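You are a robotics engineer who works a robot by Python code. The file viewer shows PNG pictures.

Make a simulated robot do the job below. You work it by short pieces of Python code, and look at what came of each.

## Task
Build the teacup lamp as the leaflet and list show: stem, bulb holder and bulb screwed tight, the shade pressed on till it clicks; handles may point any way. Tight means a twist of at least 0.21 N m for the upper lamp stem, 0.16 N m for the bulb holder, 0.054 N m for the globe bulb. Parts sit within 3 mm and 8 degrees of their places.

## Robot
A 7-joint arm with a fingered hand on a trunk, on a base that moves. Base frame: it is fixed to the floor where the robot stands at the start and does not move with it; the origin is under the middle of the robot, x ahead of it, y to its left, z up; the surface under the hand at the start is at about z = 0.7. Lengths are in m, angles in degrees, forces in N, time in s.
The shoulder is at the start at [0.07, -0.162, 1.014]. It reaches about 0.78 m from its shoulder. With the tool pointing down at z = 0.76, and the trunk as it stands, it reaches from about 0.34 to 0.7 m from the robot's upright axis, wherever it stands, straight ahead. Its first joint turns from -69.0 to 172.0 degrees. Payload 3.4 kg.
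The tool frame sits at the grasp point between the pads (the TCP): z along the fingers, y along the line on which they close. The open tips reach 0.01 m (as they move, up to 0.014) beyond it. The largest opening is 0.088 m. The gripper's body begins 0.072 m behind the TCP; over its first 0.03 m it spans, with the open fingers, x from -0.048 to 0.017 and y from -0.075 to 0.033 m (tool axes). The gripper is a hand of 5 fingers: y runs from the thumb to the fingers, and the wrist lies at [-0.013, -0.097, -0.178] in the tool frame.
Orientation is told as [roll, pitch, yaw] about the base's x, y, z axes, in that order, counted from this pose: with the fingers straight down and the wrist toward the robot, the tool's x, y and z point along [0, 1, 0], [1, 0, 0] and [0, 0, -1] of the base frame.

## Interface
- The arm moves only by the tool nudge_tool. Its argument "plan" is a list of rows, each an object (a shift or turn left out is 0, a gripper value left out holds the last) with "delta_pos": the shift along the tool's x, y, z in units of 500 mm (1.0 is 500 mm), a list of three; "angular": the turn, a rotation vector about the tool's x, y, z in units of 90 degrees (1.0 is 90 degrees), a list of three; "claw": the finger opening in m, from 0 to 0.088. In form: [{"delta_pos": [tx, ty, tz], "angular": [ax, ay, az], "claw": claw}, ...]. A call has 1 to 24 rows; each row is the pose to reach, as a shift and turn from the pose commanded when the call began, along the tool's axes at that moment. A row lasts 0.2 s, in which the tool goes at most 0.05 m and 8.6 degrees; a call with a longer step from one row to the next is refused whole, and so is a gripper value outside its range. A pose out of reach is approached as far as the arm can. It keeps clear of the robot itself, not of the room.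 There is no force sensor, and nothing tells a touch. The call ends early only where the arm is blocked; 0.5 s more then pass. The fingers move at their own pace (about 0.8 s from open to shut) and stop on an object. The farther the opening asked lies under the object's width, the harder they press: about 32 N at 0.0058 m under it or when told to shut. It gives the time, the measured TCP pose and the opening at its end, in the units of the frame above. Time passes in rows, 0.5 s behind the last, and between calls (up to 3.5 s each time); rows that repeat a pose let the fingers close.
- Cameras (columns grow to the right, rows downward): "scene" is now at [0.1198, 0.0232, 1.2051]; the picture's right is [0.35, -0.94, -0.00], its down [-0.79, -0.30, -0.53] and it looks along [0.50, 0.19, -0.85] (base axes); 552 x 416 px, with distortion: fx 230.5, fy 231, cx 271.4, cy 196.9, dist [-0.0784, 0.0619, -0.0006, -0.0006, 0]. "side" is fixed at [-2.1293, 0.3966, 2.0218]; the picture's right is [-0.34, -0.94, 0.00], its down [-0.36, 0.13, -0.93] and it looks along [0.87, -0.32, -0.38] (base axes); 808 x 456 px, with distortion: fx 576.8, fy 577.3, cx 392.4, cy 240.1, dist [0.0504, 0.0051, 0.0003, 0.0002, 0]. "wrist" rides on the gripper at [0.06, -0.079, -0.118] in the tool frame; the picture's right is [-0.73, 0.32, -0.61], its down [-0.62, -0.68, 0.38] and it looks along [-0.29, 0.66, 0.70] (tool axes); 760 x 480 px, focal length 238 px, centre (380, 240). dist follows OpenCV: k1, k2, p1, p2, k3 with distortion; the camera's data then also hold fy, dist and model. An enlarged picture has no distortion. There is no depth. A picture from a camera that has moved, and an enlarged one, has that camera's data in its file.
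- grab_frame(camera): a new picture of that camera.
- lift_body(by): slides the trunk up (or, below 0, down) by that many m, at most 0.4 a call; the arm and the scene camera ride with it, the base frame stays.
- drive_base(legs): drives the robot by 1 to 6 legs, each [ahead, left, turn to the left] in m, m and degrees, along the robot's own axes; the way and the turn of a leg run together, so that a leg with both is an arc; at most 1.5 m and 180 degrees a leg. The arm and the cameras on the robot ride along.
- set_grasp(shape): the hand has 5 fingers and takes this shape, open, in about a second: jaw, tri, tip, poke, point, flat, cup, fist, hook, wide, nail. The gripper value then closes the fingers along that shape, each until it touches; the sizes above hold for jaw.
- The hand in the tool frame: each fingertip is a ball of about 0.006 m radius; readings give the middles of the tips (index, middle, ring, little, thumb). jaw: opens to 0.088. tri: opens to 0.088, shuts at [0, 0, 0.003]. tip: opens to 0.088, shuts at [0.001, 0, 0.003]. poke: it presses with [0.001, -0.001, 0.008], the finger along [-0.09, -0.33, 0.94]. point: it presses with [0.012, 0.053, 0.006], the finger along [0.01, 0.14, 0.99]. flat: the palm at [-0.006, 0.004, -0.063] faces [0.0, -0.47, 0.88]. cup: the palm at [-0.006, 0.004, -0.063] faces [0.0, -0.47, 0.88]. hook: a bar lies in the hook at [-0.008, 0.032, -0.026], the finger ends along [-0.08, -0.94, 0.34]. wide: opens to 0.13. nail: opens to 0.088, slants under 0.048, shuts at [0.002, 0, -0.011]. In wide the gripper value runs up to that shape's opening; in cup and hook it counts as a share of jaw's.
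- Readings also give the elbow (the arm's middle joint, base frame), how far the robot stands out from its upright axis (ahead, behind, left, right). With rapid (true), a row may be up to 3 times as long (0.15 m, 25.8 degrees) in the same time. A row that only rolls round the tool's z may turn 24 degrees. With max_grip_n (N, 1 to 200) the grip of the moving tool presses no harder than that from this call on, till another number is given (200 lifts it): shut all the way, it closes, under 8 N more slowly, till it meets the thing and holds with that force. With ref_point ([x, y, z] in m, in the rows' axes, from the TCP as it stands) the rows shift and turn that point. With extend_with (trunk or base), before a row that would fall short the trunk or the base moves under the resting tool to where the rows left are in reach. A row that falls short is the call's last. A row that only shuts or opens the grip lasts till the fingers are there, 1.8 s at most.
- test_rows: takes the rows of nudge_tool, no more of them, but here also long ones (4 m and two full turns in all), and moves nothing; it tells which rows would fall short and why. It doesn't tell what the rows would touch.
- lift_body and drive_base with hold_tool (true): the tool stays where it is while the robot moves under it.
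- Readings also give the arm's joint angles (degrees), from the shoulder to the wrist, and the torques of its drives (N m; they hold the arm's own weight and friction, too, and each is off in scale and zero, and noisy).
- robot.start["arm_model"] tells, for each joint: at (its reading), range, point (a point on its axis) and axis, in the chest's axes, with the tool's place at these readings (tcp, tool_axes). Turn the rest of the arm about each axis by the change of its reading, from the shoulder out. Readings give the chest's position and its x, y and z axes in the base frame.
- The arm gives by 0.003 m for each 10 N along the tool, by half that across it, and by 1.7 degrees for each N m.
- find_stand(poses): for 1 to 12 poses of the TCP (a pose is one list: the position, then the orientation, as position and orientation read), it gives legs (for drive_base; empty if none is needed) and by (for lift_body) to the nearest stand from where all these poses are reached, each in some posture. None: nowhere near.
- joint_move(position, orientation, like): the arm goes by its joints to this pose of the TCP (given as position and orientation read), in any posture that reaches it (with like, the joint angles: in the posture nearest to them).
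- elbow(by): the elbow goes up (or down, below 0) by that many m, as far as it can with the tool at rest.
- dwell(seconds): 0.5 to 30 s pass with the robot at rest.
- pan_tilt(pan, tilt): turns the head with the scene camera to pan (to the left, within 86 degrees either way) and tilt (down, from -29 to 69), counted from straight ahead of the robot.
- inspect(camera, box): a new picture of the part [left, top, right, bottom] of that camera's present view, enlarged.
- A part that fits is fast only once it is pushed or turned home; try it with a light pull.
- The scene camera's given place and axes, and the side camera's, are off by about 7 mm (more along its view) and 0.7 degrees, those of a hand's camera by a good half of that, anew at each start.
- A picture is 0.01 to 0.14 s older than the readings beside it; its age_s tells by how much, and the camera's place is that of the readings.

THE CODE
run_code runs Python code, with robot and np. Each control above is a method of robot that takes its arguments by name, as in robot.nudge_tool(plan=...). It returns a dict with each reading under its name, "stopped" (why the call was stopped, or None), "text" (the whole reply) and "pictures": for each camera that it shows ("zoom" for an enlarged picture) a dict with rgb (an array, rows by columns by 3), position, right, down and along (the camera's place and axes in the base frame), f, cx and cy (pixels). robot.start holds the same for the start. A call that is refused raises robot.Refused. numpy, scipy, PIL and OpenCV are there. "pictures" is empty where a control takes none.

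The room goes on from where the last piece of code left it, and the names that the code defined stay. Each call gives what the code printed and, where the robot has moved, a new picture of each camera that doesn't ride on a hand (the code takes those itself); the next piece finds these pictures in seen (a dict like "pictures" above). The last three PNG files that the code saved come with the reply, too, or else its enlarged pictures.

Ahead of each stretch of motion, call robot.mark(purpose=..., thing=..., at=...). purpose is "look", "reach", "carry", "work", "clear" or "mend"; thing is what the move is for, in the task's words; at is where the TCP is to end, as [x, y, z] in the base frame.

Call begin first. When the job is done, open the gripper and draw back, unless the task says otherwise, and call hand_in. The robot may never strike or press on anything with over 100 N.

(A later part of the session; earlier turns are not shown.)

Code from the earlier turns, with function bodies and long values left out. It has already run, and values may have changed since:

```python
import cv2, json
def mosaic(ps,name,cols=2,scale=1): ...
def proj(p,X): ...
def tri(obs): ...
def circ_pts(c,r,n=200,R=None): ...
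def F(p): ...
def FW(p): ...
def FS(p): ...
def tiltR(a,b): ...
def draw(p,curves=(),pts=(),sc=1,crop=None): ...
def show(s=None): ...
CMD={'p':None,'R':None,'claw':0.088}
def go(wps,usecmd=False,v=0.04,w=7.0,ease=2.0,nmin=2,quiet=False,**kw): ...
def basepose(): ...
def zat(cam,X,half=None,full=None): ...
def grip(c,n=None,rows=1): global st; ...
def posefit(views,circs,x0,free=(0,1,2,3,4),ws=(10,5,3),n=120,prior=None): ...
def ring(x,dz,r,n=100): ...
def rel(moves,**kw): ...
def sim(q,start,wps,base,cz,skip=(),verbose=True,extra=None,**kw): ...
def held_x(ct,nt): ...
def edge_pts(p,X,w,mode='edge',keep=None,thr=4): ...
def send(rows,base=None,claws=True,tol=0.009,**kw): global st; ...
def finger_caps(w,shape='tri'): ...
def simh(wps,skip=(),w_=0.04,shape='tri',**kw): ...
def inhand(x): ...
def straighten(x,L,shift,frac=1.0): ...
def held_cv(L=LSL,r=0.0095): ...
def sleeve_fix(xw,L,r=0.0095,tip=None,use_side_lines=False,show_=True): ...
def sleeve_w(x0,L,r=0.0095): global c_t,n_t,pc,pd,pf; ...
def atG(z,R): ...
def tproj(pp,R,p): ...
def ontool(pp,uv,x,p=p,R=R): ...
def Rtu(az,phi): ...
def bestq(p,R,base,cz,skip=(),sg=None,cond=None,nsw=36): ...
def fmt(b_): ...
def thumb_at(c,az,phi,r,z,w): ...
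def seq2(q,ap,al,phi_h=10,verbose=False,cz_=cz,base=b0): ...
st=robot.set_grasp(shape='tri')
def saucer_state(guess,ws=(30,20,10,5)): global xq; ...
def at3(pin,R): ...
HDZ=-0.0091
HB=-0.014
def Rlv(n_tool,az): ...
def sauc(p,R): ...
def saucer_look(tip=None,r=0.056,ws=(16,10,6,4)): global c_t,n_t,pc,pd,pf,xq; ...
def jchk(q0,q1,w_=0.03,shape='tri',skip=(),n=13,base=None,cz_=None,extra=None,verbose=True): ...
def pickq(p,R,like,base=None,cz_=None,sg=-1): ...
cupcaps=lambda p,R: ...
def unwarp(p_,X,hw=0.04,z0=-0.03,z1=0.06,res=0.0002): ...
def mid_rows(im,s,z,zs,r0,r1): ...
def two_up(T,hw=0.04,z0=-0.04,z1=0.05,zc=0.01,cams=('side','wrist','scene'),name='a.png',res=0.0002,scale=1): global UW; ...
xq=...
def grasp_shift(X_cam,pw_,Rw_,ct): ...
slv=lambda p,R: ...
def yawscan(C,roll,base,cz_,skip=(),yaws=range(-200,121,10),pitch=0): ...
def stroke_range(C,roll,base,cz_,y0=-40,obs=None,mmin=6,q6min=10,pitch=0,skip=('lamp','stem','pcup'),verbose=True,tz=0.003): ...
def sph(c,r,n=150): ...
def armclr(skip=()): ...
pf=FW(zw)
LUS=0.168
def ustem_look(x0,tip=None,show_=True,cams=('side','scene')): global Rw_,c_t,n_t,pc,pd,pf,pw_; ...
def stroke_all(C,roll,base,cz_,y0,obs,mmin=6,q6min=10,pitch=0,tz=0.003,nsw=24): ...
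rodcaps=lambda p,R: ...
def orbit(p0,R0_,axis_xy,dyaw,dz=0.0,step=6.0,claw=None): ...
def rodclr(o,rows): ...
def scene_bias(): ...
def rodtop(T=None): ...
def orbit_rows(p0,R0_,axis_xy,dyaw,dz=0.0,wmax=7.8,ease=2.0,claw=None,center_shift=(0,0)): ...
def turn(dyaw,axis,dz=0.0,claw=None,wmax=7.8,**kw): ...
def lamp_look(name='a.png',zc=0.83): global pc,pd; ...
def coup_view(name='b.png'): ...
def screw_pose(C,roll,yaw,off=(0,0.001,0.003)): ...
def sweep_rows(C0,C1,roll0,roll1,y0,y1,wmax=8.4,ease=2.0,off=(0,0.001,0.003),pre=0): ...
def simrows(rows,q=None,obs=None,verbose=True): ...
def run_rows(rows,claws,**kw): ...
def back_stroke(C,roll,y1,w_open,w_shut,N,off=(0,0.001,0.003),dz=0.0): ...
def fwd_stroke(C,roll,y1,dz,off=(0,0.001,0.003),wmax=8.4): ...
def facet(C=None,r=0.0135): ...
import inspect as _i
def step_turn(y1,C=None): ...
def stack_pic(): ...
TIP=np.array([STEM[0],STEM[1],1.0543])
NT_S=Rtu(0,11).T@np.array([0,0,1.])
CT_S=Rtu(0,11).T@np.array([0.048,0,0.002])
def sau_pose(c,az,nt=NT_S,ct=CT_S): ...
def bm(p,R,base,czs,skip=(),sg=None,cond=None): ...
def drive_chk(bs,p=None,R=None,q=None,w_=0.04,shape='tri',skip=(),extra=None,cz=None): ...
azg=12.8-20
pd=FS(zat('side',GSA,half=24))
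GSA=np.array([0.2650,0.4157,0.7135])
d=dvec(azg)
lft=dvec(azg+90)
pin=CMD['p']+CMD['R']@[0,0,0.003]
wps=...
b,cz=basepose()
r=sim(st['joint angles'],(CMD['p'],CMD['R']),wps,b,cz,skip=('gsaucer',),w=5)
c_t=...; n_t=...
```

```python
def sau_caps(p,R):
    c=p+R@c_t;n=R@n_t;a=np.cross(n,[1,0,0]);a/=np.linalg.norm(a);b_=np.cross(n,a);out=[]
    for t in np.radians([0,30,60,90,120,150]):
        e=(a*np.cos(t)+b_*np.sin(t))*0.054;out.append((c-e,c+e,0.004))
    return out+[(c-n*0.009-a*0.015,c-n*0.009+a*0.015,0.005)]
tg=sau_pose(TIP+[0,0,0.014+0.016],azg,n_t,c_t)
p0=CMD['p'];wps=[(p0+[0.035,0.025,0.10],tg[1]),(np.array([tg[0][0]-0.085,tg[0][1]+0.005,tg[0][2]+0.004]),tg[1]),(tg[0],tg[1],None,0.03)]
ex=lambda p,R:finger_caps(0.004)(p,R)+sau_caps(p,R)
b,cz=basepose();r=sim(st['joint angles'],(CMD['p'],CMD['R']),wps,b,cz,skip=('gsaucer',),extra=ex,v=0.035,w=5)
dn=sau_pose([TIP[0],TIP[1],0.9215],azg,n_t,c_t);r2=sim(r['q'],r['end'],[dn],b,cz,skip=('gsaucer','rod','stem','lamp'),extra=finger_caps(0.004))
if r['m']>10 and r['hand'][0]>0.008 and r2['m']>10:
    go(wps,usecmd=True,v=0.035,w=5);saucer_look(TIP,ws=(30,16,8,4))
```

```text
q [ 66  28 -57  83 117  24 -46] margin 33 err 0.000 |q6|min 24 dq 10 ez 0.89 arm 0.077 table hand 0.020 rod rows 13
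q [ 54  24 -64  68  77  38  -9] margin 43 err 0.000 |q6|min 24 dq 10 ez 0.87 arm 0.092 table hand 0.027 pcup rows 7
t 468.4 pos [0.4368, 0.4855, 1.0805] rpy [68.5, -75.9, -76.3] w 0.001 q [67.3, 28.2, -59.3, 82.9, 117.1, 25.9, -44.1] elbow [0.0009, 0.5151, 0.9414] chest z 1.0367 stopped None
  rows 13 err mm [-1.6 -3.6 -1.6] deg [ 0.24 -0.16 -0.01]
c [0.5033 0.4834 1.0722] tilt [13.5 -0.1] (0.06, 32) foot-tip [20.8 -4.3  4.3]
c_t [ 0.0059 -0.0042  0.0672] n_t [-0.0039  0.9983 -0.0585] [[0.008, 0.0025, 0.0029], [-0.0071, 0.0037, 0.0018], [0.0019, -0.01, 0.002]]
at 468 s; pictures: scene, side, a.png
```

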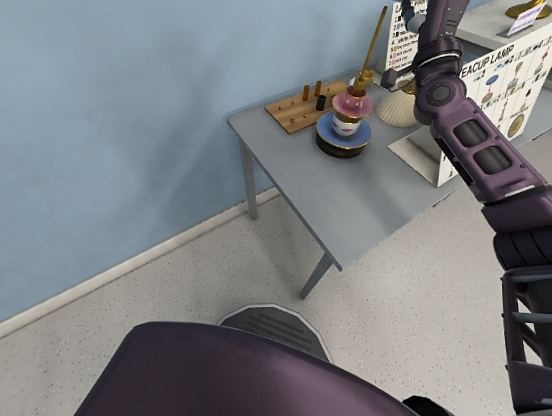

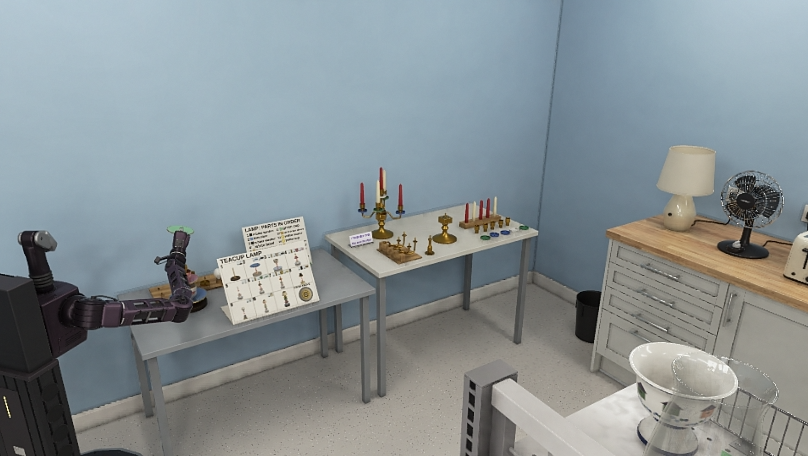

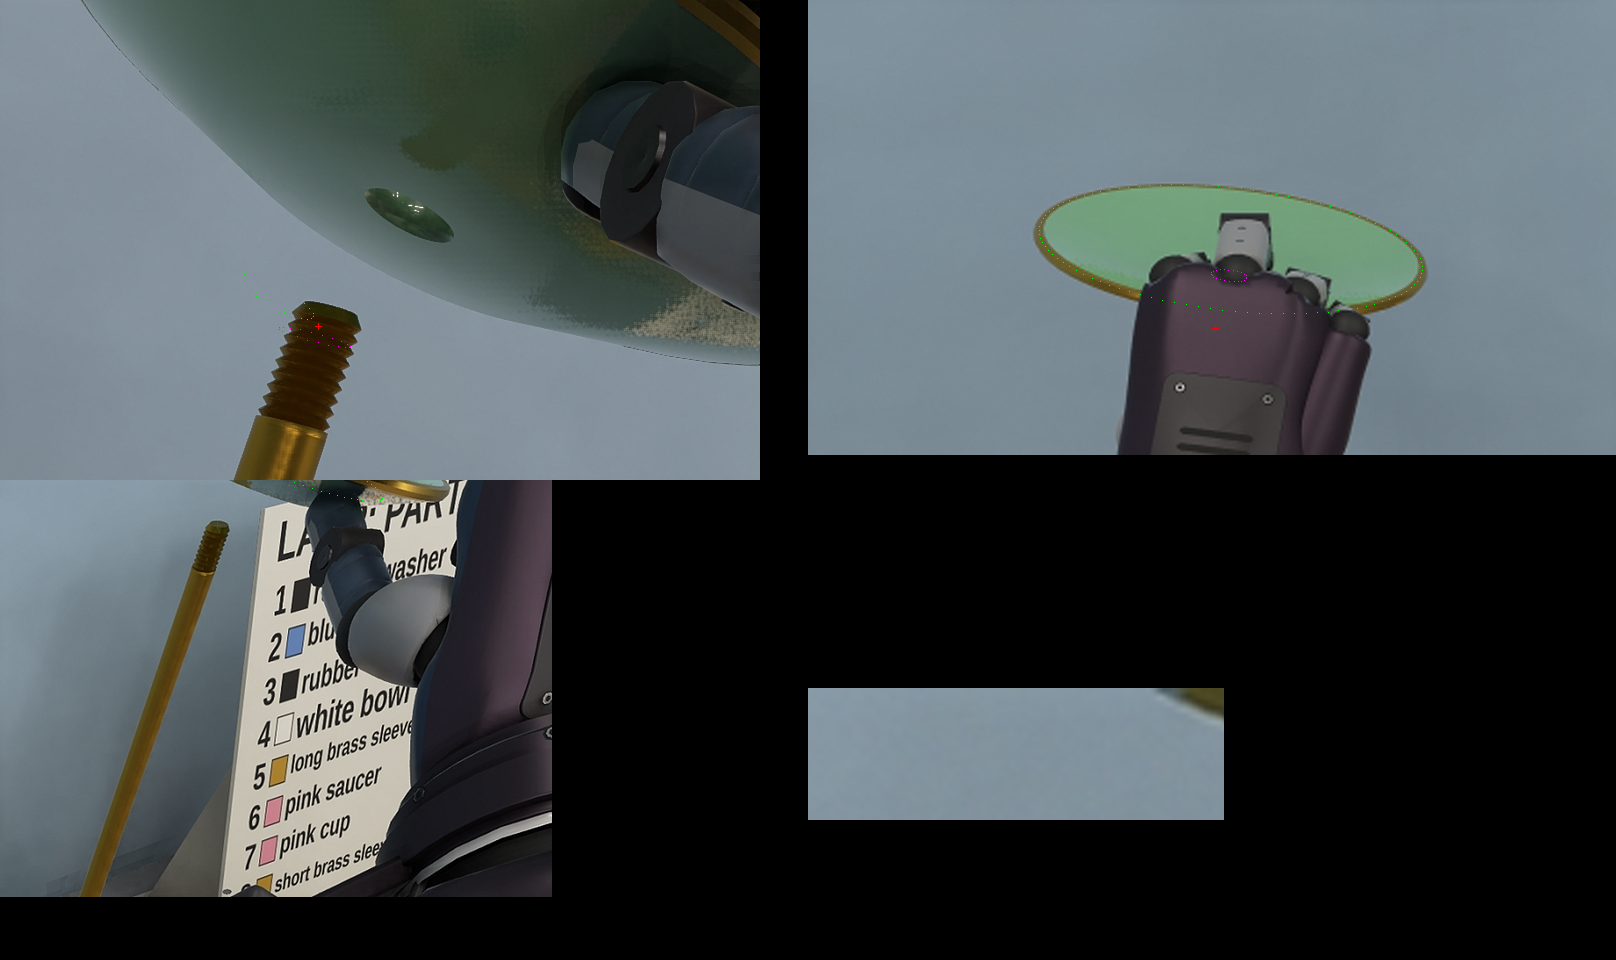

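```python
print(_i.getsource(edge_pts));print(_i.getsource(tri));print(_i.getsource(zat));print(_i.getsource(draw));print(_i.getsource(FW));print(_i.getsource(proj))
hb=tri([pf,pd],[(409,215),(1230-808,262)]) if True else None
print(hb)
```

```text
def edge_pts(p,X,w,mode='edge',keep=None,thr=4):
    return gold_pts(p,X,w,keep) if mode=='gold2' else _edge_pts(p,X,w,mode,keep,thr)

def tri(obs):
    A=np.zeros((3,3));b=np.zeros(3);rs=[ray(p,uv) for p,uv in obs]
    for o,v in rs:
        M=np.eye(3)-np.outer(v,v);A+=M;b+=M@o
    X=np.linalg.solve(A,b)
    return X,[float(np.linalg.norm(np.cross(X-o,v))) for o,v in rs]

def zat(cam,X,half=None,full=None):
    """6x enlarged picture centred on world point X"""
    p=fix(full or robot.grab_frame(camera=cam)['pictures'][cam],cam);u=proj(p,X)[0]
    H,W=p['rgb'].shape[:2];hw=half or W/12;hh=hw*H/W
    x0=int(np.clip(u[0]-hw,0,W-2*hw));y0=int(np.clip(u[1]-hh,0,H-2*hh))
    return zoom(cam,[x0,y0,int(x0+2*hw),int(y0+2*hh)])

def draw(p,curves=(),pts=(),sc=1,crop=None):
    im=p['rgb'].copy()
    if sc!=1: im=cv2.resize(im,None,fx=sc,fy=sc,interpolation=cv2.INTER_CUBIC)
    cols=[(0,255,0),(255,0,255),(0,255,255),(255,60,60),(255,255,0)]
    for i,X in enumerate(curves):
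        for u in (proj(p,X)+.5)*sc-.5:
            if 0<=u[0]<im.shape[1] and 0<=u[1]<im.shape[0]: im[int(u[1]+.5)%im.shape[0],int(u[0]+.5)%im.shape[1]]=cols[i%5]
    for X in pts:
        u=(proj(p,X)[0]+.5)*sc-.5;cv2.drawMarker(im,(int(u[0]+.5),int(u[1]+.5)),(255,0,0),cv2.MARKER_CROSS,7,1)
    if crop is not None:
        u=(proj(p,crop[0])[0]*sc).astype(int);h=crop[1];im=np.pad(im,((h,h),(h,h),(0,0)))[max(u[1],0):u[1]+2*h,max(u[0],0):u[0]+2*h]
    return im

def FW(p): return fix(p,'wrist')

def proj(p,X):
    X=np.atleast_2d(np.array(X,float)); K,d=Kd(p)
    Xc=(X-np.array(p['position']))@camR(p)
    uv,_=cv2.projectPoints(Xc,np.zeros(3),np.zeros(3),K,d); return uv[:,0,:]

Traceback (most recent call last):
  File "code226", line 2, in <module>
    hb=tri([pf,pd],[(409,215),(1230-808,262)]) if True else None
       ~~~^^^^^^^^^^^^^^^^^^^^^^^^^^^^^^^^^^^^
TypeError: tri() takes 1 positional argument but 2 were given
at 468 s; pictures: none, as the robot has not moved
```

```python
def tip_px(pw,T=None,rr=0.004):
    """offset of the rod, as the hand camera sees it, from where it is known to be: (sideways, up) in m, and the sideways axis"""
    T=TIP if T is None else T
    im,s,z,l=unwarp(pw,T,0.012,-0.03,0.006,0.00005);g=im.astype('f4');m=cv2.GaussianBlur(g[...,0]-g[...,2],(0,0),2)>4
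    rows=[i for i in range(len(z)) if 60<m[i].sum()<200 and z[i]<-0.002];c=np.median([s[m[i]].mean() for i in rows])
    j=np.argmin(np.abs(s-c));col=m[:,j-10:j+10].mean(1)>0.5;i=np.argmin(np.abs(z+0.004))
    while i>0 and col[i-1]: i-=1
    v=T-pw['position'];el=abs(v[2])/np.hypot(*v[:2]);return c,z[i]-0.003*el,l
def sau_fit(x0,bias=True,ws=(16,8,4)):
    global pf,pd,xq,c_t,n_t
    pd=FS(zat('side',x0[:3],half=24));pf=FW(zat('wrist',x0[:3]+[0,0,HB-0.008],half=56))
    if bias:
        c,up,l=tip_px(pf);sau_fit.b=-(c*l+[0,0,up]);print('rod seen off by %.1f aside, %.1f up'%(c*1e3,up*1e3))
    pf=dict(pf,position=np.array(pf['position'])+sau_fit.b)
    xq=posefit([pd,pf],[(0,0,0.056,'gold2',None),(1,HB,0.0052,'edge',None)],x0,ws=ws);n=tiltR(*xq[3:])[:,2]
    off=xq[:3]+n*HB-TIP;print('c',xq[:3],'tilt',np.degrees(xq[3:]).round(1),posefit.err,'foot-tip',(off*1e3).round(1))
    c_t,n_t=inhand(xq);print('c_t',c_t,'n_t',n_t,np.array(st['fingertips'])[[0,1,4]].tolist())
    mosaic([draw(pf,[ring(xq,HB,0.0052,40),circ_pts(TIP,0.003,24)],pts=[TIP]),draw(pd,[ring(xq,0,0.056)],pts=[TIP])],'a.png');return off
hb,e_=tri([(pf,(409,215)),(pd,(1226-808,290))]);print(hb,e_)
x0=np.r_[hb+tiltR(np.radians(13.5),0)[:,2]*0.014,np.radians(13.5),0]
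off=sau_fit(x0,ws=(25,12,6,4))
```

```text
[0.4786 0.4862 1.0678] [0.00022089072221349355, 0.0002208907222133436]
rod seen off by 0.7 aside, 2.0 up
c [0.4761 0.4829 1.0815] tilt [13.1 -0.5] (0.54, 71) foot-tip [-6.3 -4.8 13.6]
c_t [0.0037 0.0035 0.0395] n_t [ 0.0018  0.9978 -0.0669] [[0.008, 0.0025, 0.0029], [-0.0071, 0.0037, 0.0018], [0.0019, -0.01, 0.002]]
at 468 s; pictures: a.png
```

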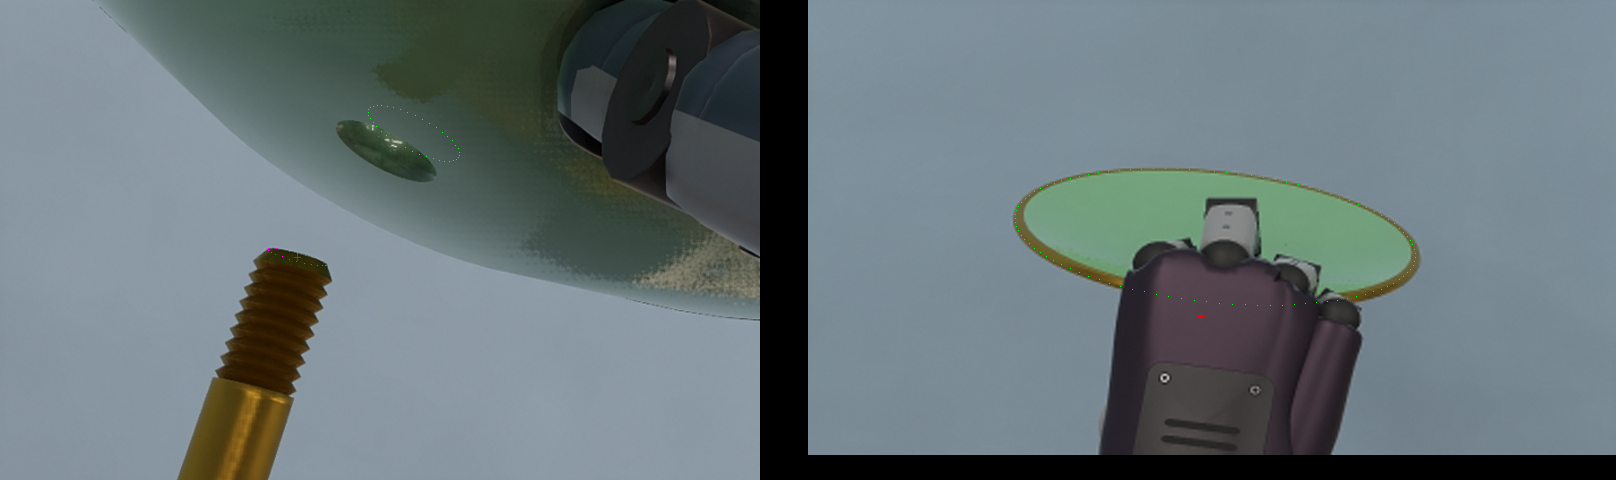

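```python
def hole_blob(p_,uv,rad=75):
    g=cv2.GaussianBlur(p_['rgb'].astype('f4'),(0,0),1.2);bg=cv2.medianBlur(p_['rgb'],91).astype('f4');dd=np.linalg.norm(g-bg,axis=2)
    e=cv2.morphologyEx((dd>14).astype('u1'),cv2.MORPH_CLOSE,np.ones((7,7),'u1'));e=cv2.morphologyEx(e,cv2.MORPH_OPEN,np.ones((5,5),'u1'))
    cs,_=cv2.findContours(e,cv2.RETR_EXTERNAL,cv2.CHAIN_APPROX_NONE);cs=[c for c in cs if 500<cv2.contourArea(c)<9000]
    c=min(cs,key=lambda c:np.linalg.norm(c[:,0].mean(0)-uv));el=cv2.fitEllipse(cv2.convexHull(c) if False else c);return el
def sau_fit(x0,bias=True,ws=(16,8,4)):
    global pf,pd,xq,c_t,n_t
    pd=FS(zat('side',x0[:3],half=24));pf=FW(zat('wrist',x0[:3]+[0,0,HB-0.004],half=56))
    if bias:
        c,up,l=tip_px(pf);sau_fit.b=-(c*l+[0,0,up]);print('rod seen off by %.1f aside, %.1f up'%(c*1e3,up*1e3))
    pf=dict(pf,position=np.array(pf['position'])+sau_fit.b)
    el=hole_blob(pf,proj(pf,x0[:3]+tiltR(*x0[3:])[:,2]*HB)[0]);uv=np.array(el[0])
    pr=lambda z:np.tile((proj(pf,z[:3]+tiltR(z[3],z[4])[:,2]*HB)[0]-uv)*0.1,20)
    xq=posefit([pd],[(0,0,0.056,'gold2',None)],x0,ws=ws,prior=pr);n=tiltR(*xq[3:])[:,2]
    off=xq[:3]+n*HB-TIP;print('c',xq[:3],'tilt',np.degrees(xq[3:]).round(1),posefit.err,'foot-tip',(off*1e3).round(1),'hole px',np.round(el[1]))
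    c_t,n_t=inhand(xq);print('c_t',c_t,'n_t',n_t,np.array(st['fingertips'])[[0,1,4]].tolist())
    mosaic([draw(pf,[ring(xq,HB,0.0052,40),circ_pts(TIP,0.003,24)],pts=[TIP]),draw(pd,[ring(xq,0,0.056)],pts=[TIP])],'a.png');return off
off=sau_fit(x0)
```

```text
rod seen off by 0.7 aside, 2.0 up
c [0.48   0.4829 1.0803] tilt [13.2 -0.4] (0.16, 71) foot-tip [-2.4 -4.8 12.3] hole px [ 55. 104.]
c_t [0.004  0.0024 0.0435] n_t [ 0.0007  0.998  -0.0638] [[0.008, 0.0025, 0.0029], [-0.0071, 0.0037, 0.0018], [0.0019, -0.01, 0.002]]
at 468 s; pictures: a.png
```

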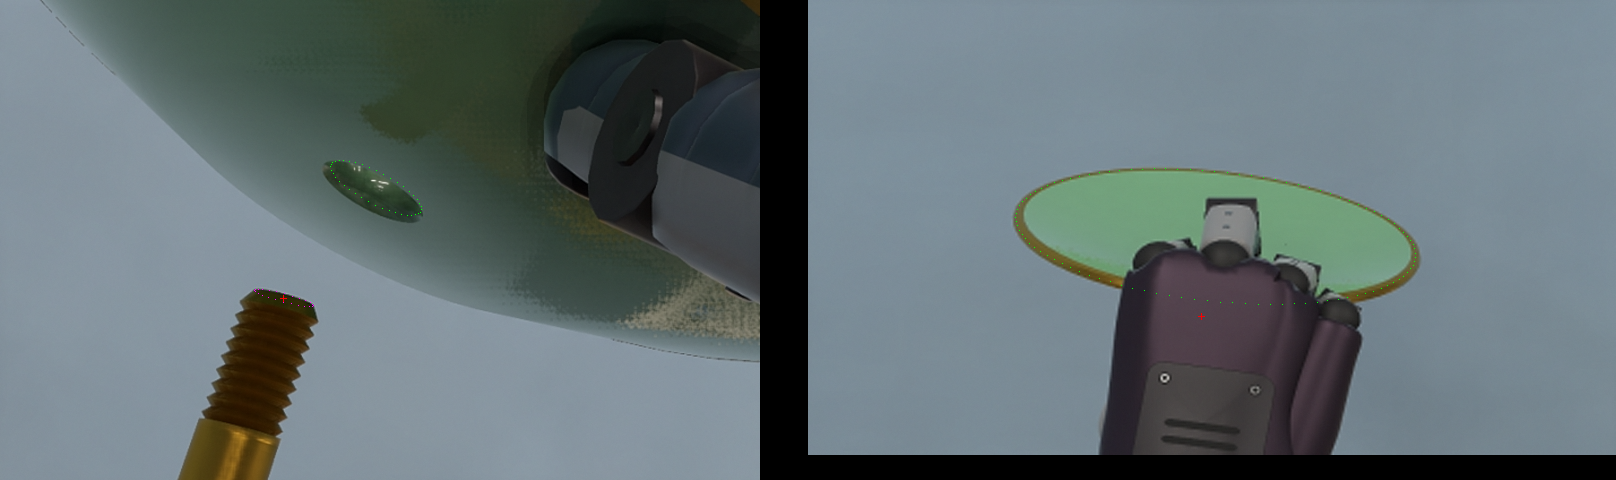

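```python
tg=sau_pose(TIP+[0,0,0.014+0.005],azg,n_t,c_t)
go([tg],usecmd=True,v=0.006,w=4);off=sau_fit(held_x(c_t,n_t))
```

```text
t 470.0 pos [0.4398, 0.4892, 1.0715] rpy [8.7, -86.3, -15.7] w 0.0009 q [67.9, 28.5, -61.4, 78.3, 89.5, 23.1, -26.0] elbow [-0.0042, 0.5149, 0.9433] chest z 1.0366 stopped None
  rows 6 err mm [ 0.5 -2.7 -2. ] deg [ 0.51 -0.04  0.19]
rod seen off by -0.6 aside, 2.2 up
c [0.4725 0.4901 1.0732] tilt [-4.9  1.8] (0.17, 61) foot-tip [-10.4  -2.    5. ] hole px [62. 68.]
c_t [0.0045 0.0036 0.0328] n_t [ 0.0979  0.9942 -0.0436] [[0.0079, 0.0008, 0.0034], [-0.0077, 0.0032, 0.0028], [-0.0008, -0.0082, 0.0018]]
at 470 s; pictures: scene, side, a.png
```

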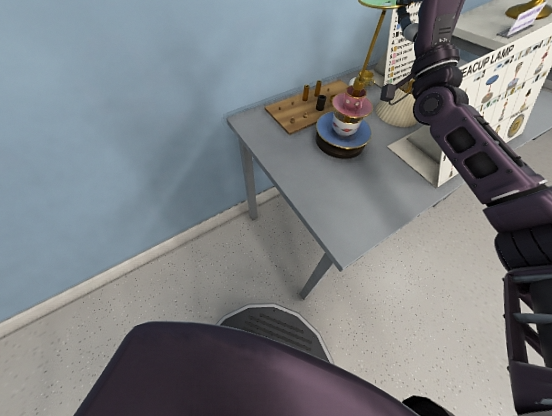

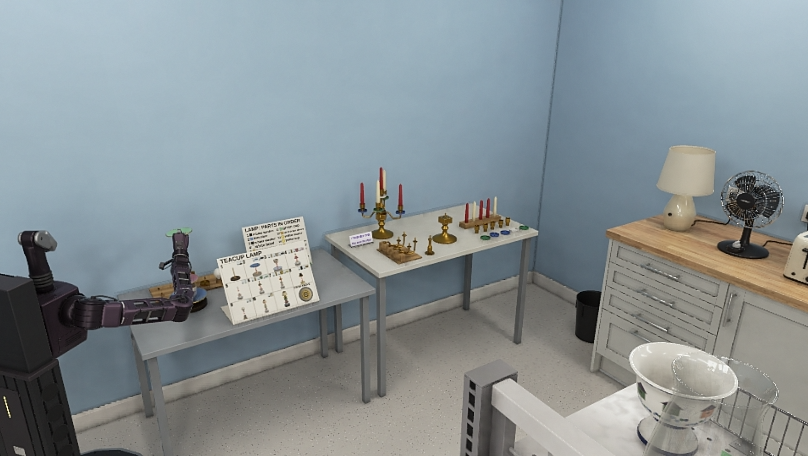

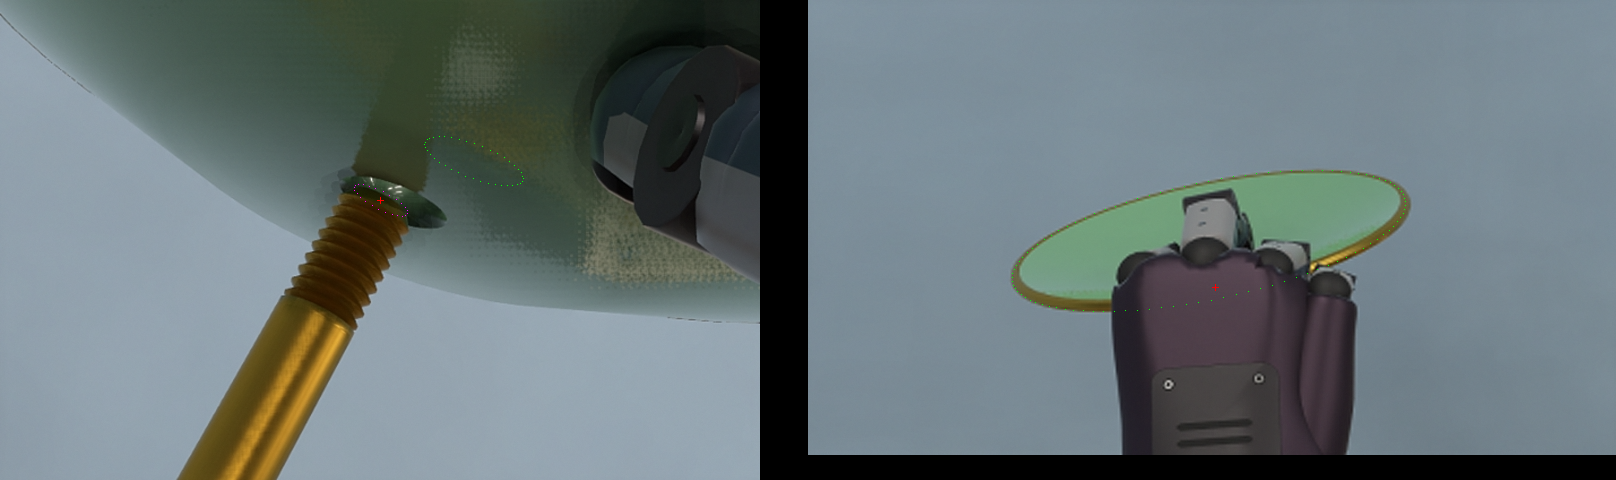

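```python
def sau_uv(uv,x0):
    global xq,c_t,n_t
    uv=np.array(uv,float);pr=lambda z:np.tile((proj(pf,z[:3]+tiltR(z[3],z[4])[:,2]*HB)[0]-uv)*0.1,20)
    xq=posefit([pd],[(0,0,0.056,'gold2',None)],x0,ws=(16,8,4),prior=pr);n=tiltR(*xq[3:])[:,2]
    off=xq[:3]+n*HB-TIP;print('c',xq[:3],'tilt',np.degrees(xq[3:]).round(1),posefit.err,'foot-tip',(off*1e3).round(1));c_t,n_t=inhand(xq);print('c_t',c_t,'n_t',n_t);return off
off=sau_uv((393,200),xq)
pc=F(zat('scene',TIP,half=46))
mosaic([draw(pf,[ring(xq,HB,0.0052,40),circ_pts(TIP,0.003,24)],pts=[TIP]),draw(pd,[ring(xq,0,0.056)],pts=[TIP]),draw(pc,[ring(xq,0,0.056),ring(xq,HDZ,0.0052,24)],pts=[TIP])],'a.png')
```

```text
c [0.484  0.4902 1.0693] tilt [-4.7  1.8] (0.04, 63) foot-tip [ 1.  -1.8  1. ]
c_t [0.006  0.0004 0.0444] n_t [ 0.0954  0.9945 -0.0422]
at 470 s; pictures: a.png
```

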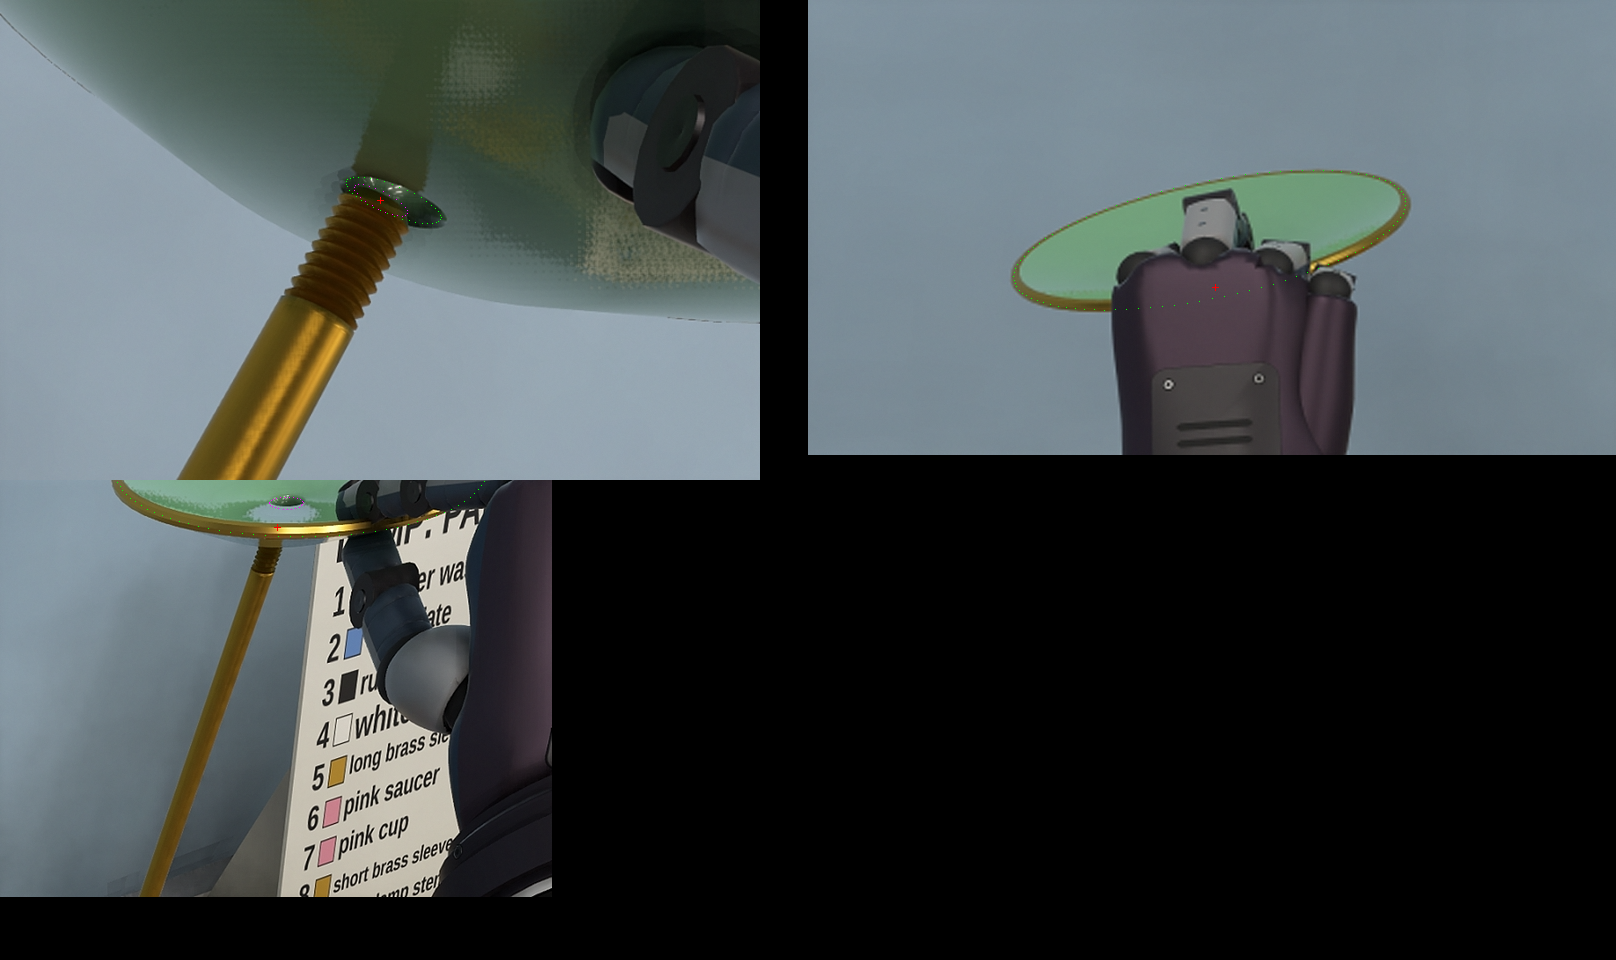

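```python
rel([[-0.001,0.0018,0.0],[-0.001,0.0018,-0.016]],v=0.003)
def sau_on(name='a.png'):
    global pf,pd,pc,xq,c_t,n_t
    x0=held_x(c_t,n_t);pd=FS(zat('side',x0[:3],half=24));pc=F(zat('scene',x0[:3],half=46));pf=FW(zat('wrist',x0[:3]+[0,0,HB-0.004],half=70))
    xq=posefit([pd,pc],[(None,0,0.056,'gold2',None)],x0,ws=(20,10,5));n=tiltR(*xq[3:])[:,2];off=xq[:3]+n*HB-TIP
    print('c',xq[:3],'tilt',np.degrees(xq[3:]).round(1),posefit.err,'foot-tip',(off*1e3).round(1));c_t,n_t=inhand(xq);print('c_t',c_t,'n_t',n_t,st['joint torques'])
    mosaic([draw(pf,[ring(xq,HB,0.0052,40)]),draw(pd,[ring(xq,0,0.056)],pts=[TIP]),draw(pc,[ring(xq,0,0.056),ring(xq,HDZ,0.0052,24)],pts=[TIP])],name);return off
off=sau_on()
```

```text
t 473.0 pos [0.4367, 0.4917, 1.0558] rpy [2.2, -86.3, -9.4] w 0.0005 q [66.4, 28.9, -62.0, 78.8, 87.6, 24.3, -25.2] elbow [-0.0074, 0.5149, 0.9335] chest z 1.0366 stopped None
  rows 9 err mm [-1.1 -2.2 -0.9] deg [0.08 0.07 0.02]
c [0.4818 0.4929 1.0547] tilt [-5.7  2.2] (0.23, 56) foot-tip [ -1.2   0.6 -13.5]
c_t [0.0066 0.0009 0.0447] n_t [ 0.1059  0.9936 -0.0392] [17.46, -0.84, 5.19, 2.52, -0.07, 0.85, 0.28]
at 473 s; pictures: scene, side, a.png
```

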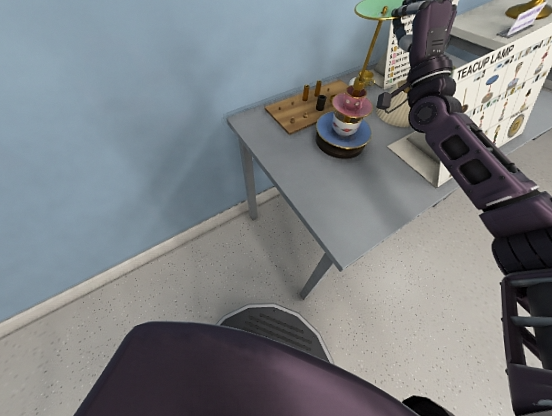

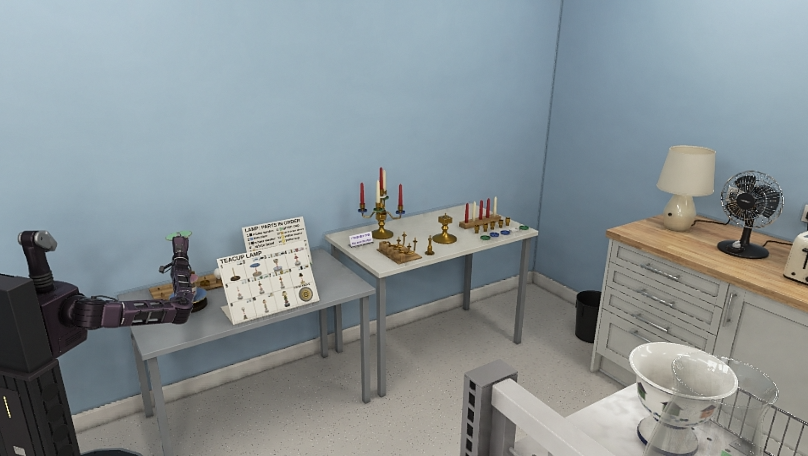

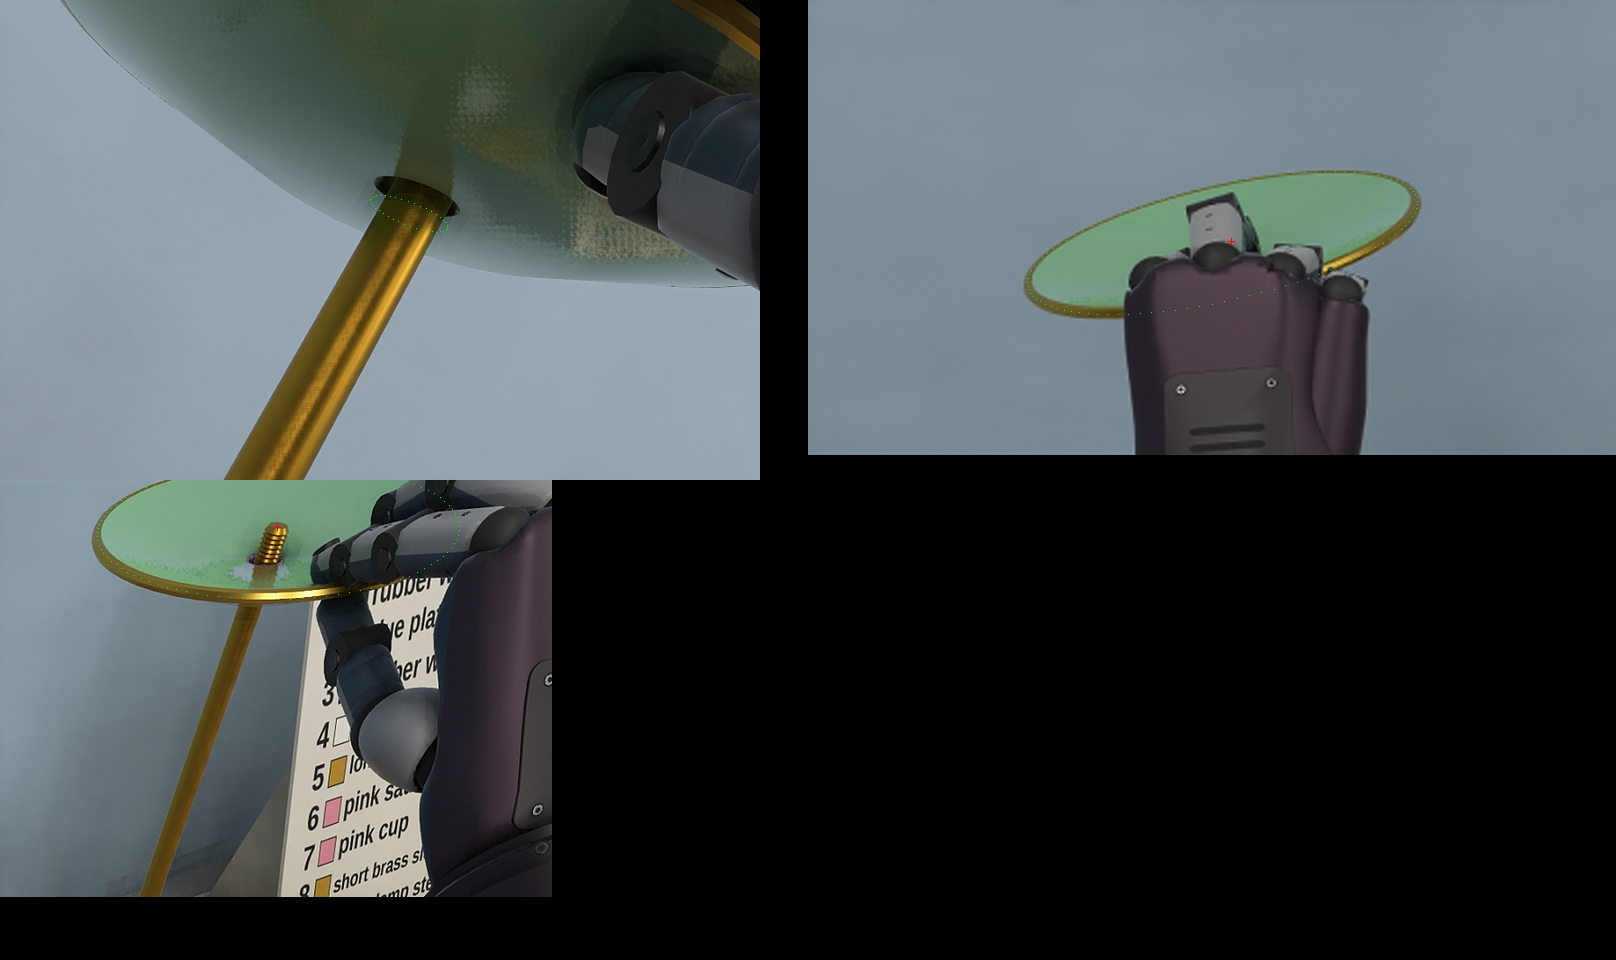

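```python
ZC=1.0543-LUS+0.0205;print(ZC)
p1,R1=straighten(xq,0.012,[0.0008,-0.0008,0],0.8)
dz=ZC+0.004-(xq[2]-0.014)
wps=[(p1+[0,0,-0.04],R1,None,0.015),(p1+[0,0,dz+0.015],R1,None,0.02),(p1+[0,0,dz],R1,None,0.008)]
r=simh(wps,skip=('gsaucer','rod','stem','lamp'),w_=0.024)
if r['m']>10 and r['hand'][0]>0.004:
    go(wps,usecmd=True);off=sau_on()
```

```text
0.9067999999999999
q [ 58  24 -71  64  72  44  -6] margin 37 err 0.000 |q6|min 24 dq 3 ez 0.89 arm 0.089 table hand 0.024 pcup rows 11
t 475.7 pos [0.4385, 0.4909, 0.9254] rpy [59.7, -84.4, -66.6] w 0.0009 q [57.8, 24.3, -71.0, 64.7, 72.0, 43.2, -6.6] elbow [-0.0009, 0.5417, 0.8899] chest z 1.0363 stopped None
  rows 11 err mm [-0.1 -2.1 -1.8] deg [0.1  0.36 0.15]
c [0.4812 0.4895 0.9255] tilt [ 5.3 -0.9] (0.44, 114) foot-tip [  -1.    -0.1 -142.7]
c_t [0.0047 0.0025 0.0429] n_t [-0.0088  0.9985 -0.0538] [17.12, -0.69, 4.66, 2.72, 0.04, 0.82, 0.2]
at 476 s; pictures: scene, side, a.png
```

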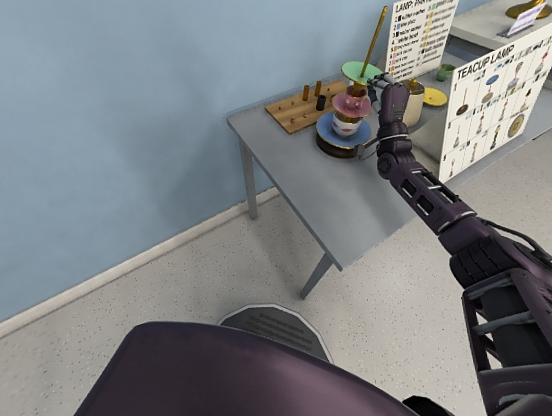

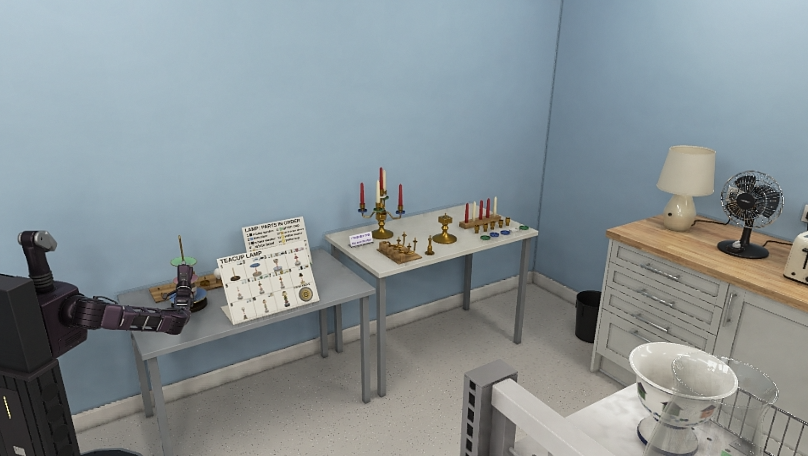

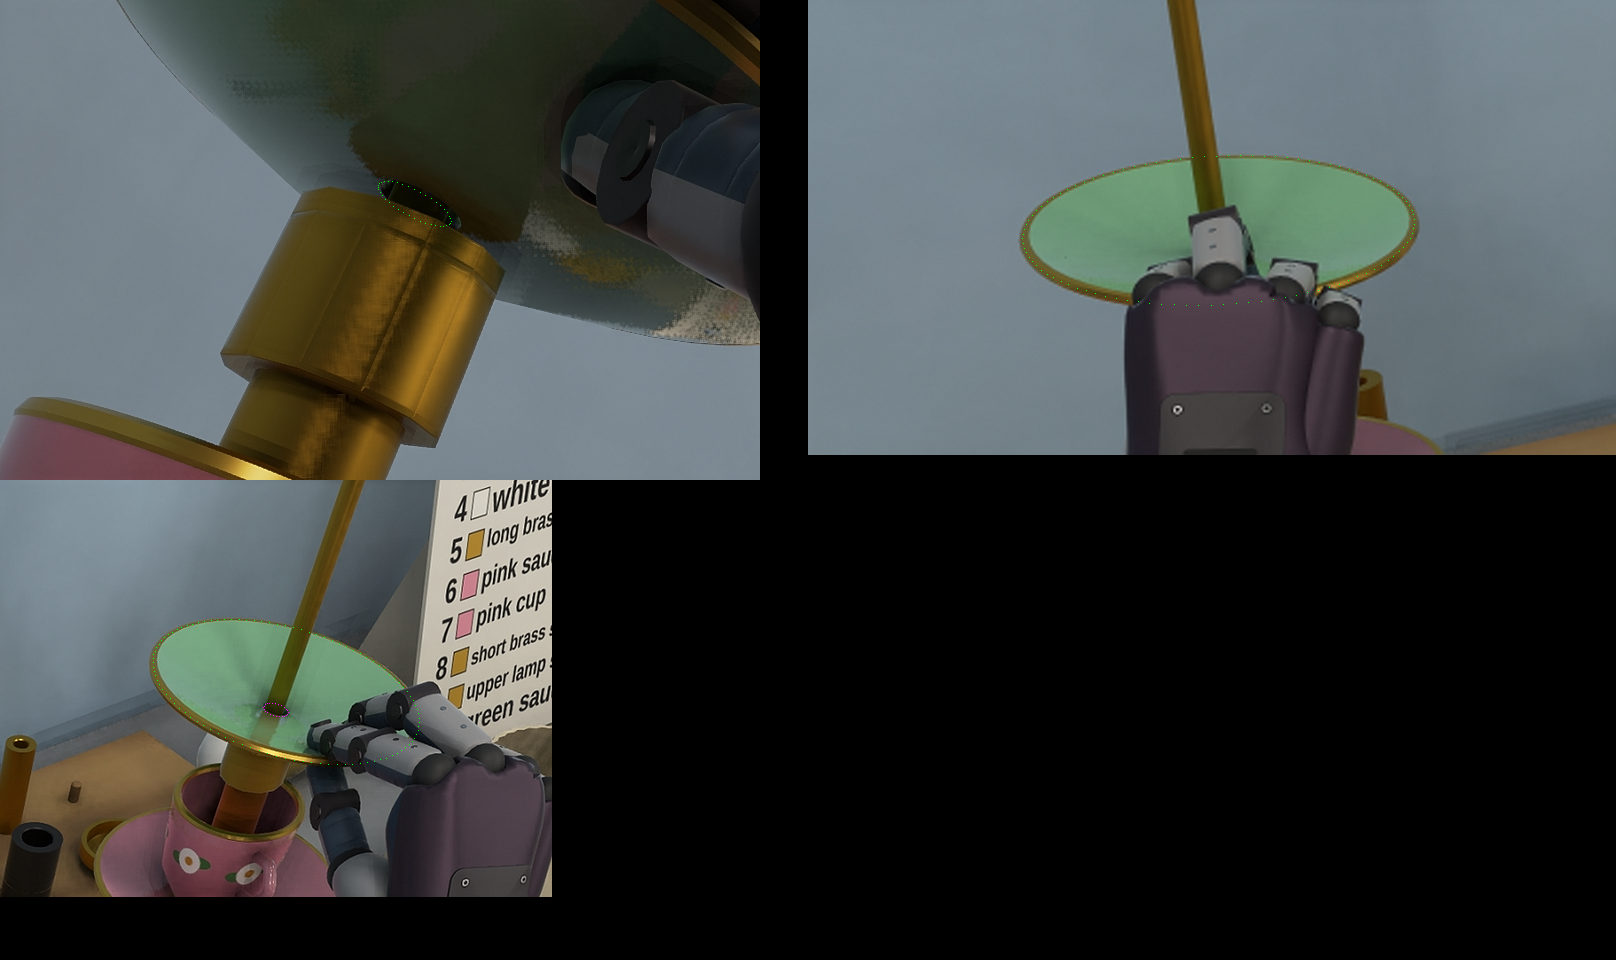

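```python
p1,R1=straighten(xq,0.014,[0.0006,0,-0.0042],0.6)
go([(p1,R1)],usecmd=True,v=0.002,w=2)
robot.mark(purpose="clear",thing="green saucer",at=[float(x) for x in p1-d*0.06])
grip(0.024,13)
rel([-d*0.035,-d*0.07+[0,0,0.01]],v=0.02)
g_=np.array([TIP[0],TIP[1],0.921]);pd=FS(zat('side',g_,half=30));pc=F(zat('scene',g_,half=46));pf=FW(zat('wrist',g_-[0,0,0.01],half=70))
xq=posefit([pd,pc],[(None,0,0.056,'gold2',None)],np.r_[g_,0,0],ws=(20,10,5));print(xq[:3],np.degrees(xq[3:]),posefit.err)
mosaic([pf,draw(pd,[ring(xq,0,0.056)]),draw(pc,[ring(xq,0,0.056)])],'a.png')
```

```text
t 477.0 pos [0.4386, 0.4904, 0.9206] rpy [34.1, -86.5, -41.1] w 0.001 q [58.4, 24.1, -72.3, 63.1, 69.7, 44.1, -6.1] elbow [0.0041, 0.5425, 0.8904] chest z 1.0363 stopped None
  rows 5 err mm [-0.7 -1.9 -2.2] deg [0.4  0.12 0.08]
grip w 0.023 tips [[0.0072, 0.0179, 0.0037], [-0.0067, 0.018, 0.0029], [-0.0211, -0.0059, -0.0463], [-0.0309, -0.0067, -0.0537], [0.0, -0.0181, 0.0029]] stopped None
t 480.3 pos [0.3683, 0.4993, 0.9312] rpy [34.3, -86.5, -41.4] w 0.023 q [51.5, 37.6, -67.9, 86.2, 77.1, 41.2, -17.7] elbow [-0.0723, 0.522, 0.8817] chest z 1.0349 stopped None
  rows 6 err mm [-1.  -1.9 -1.4] deg [0.35 0.17 0.01]
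[0.4831 0.491  0.9213] [-0.308  -0.4558] (0.24, 137)
at 480 s; pictures: scene, side, a.png
```

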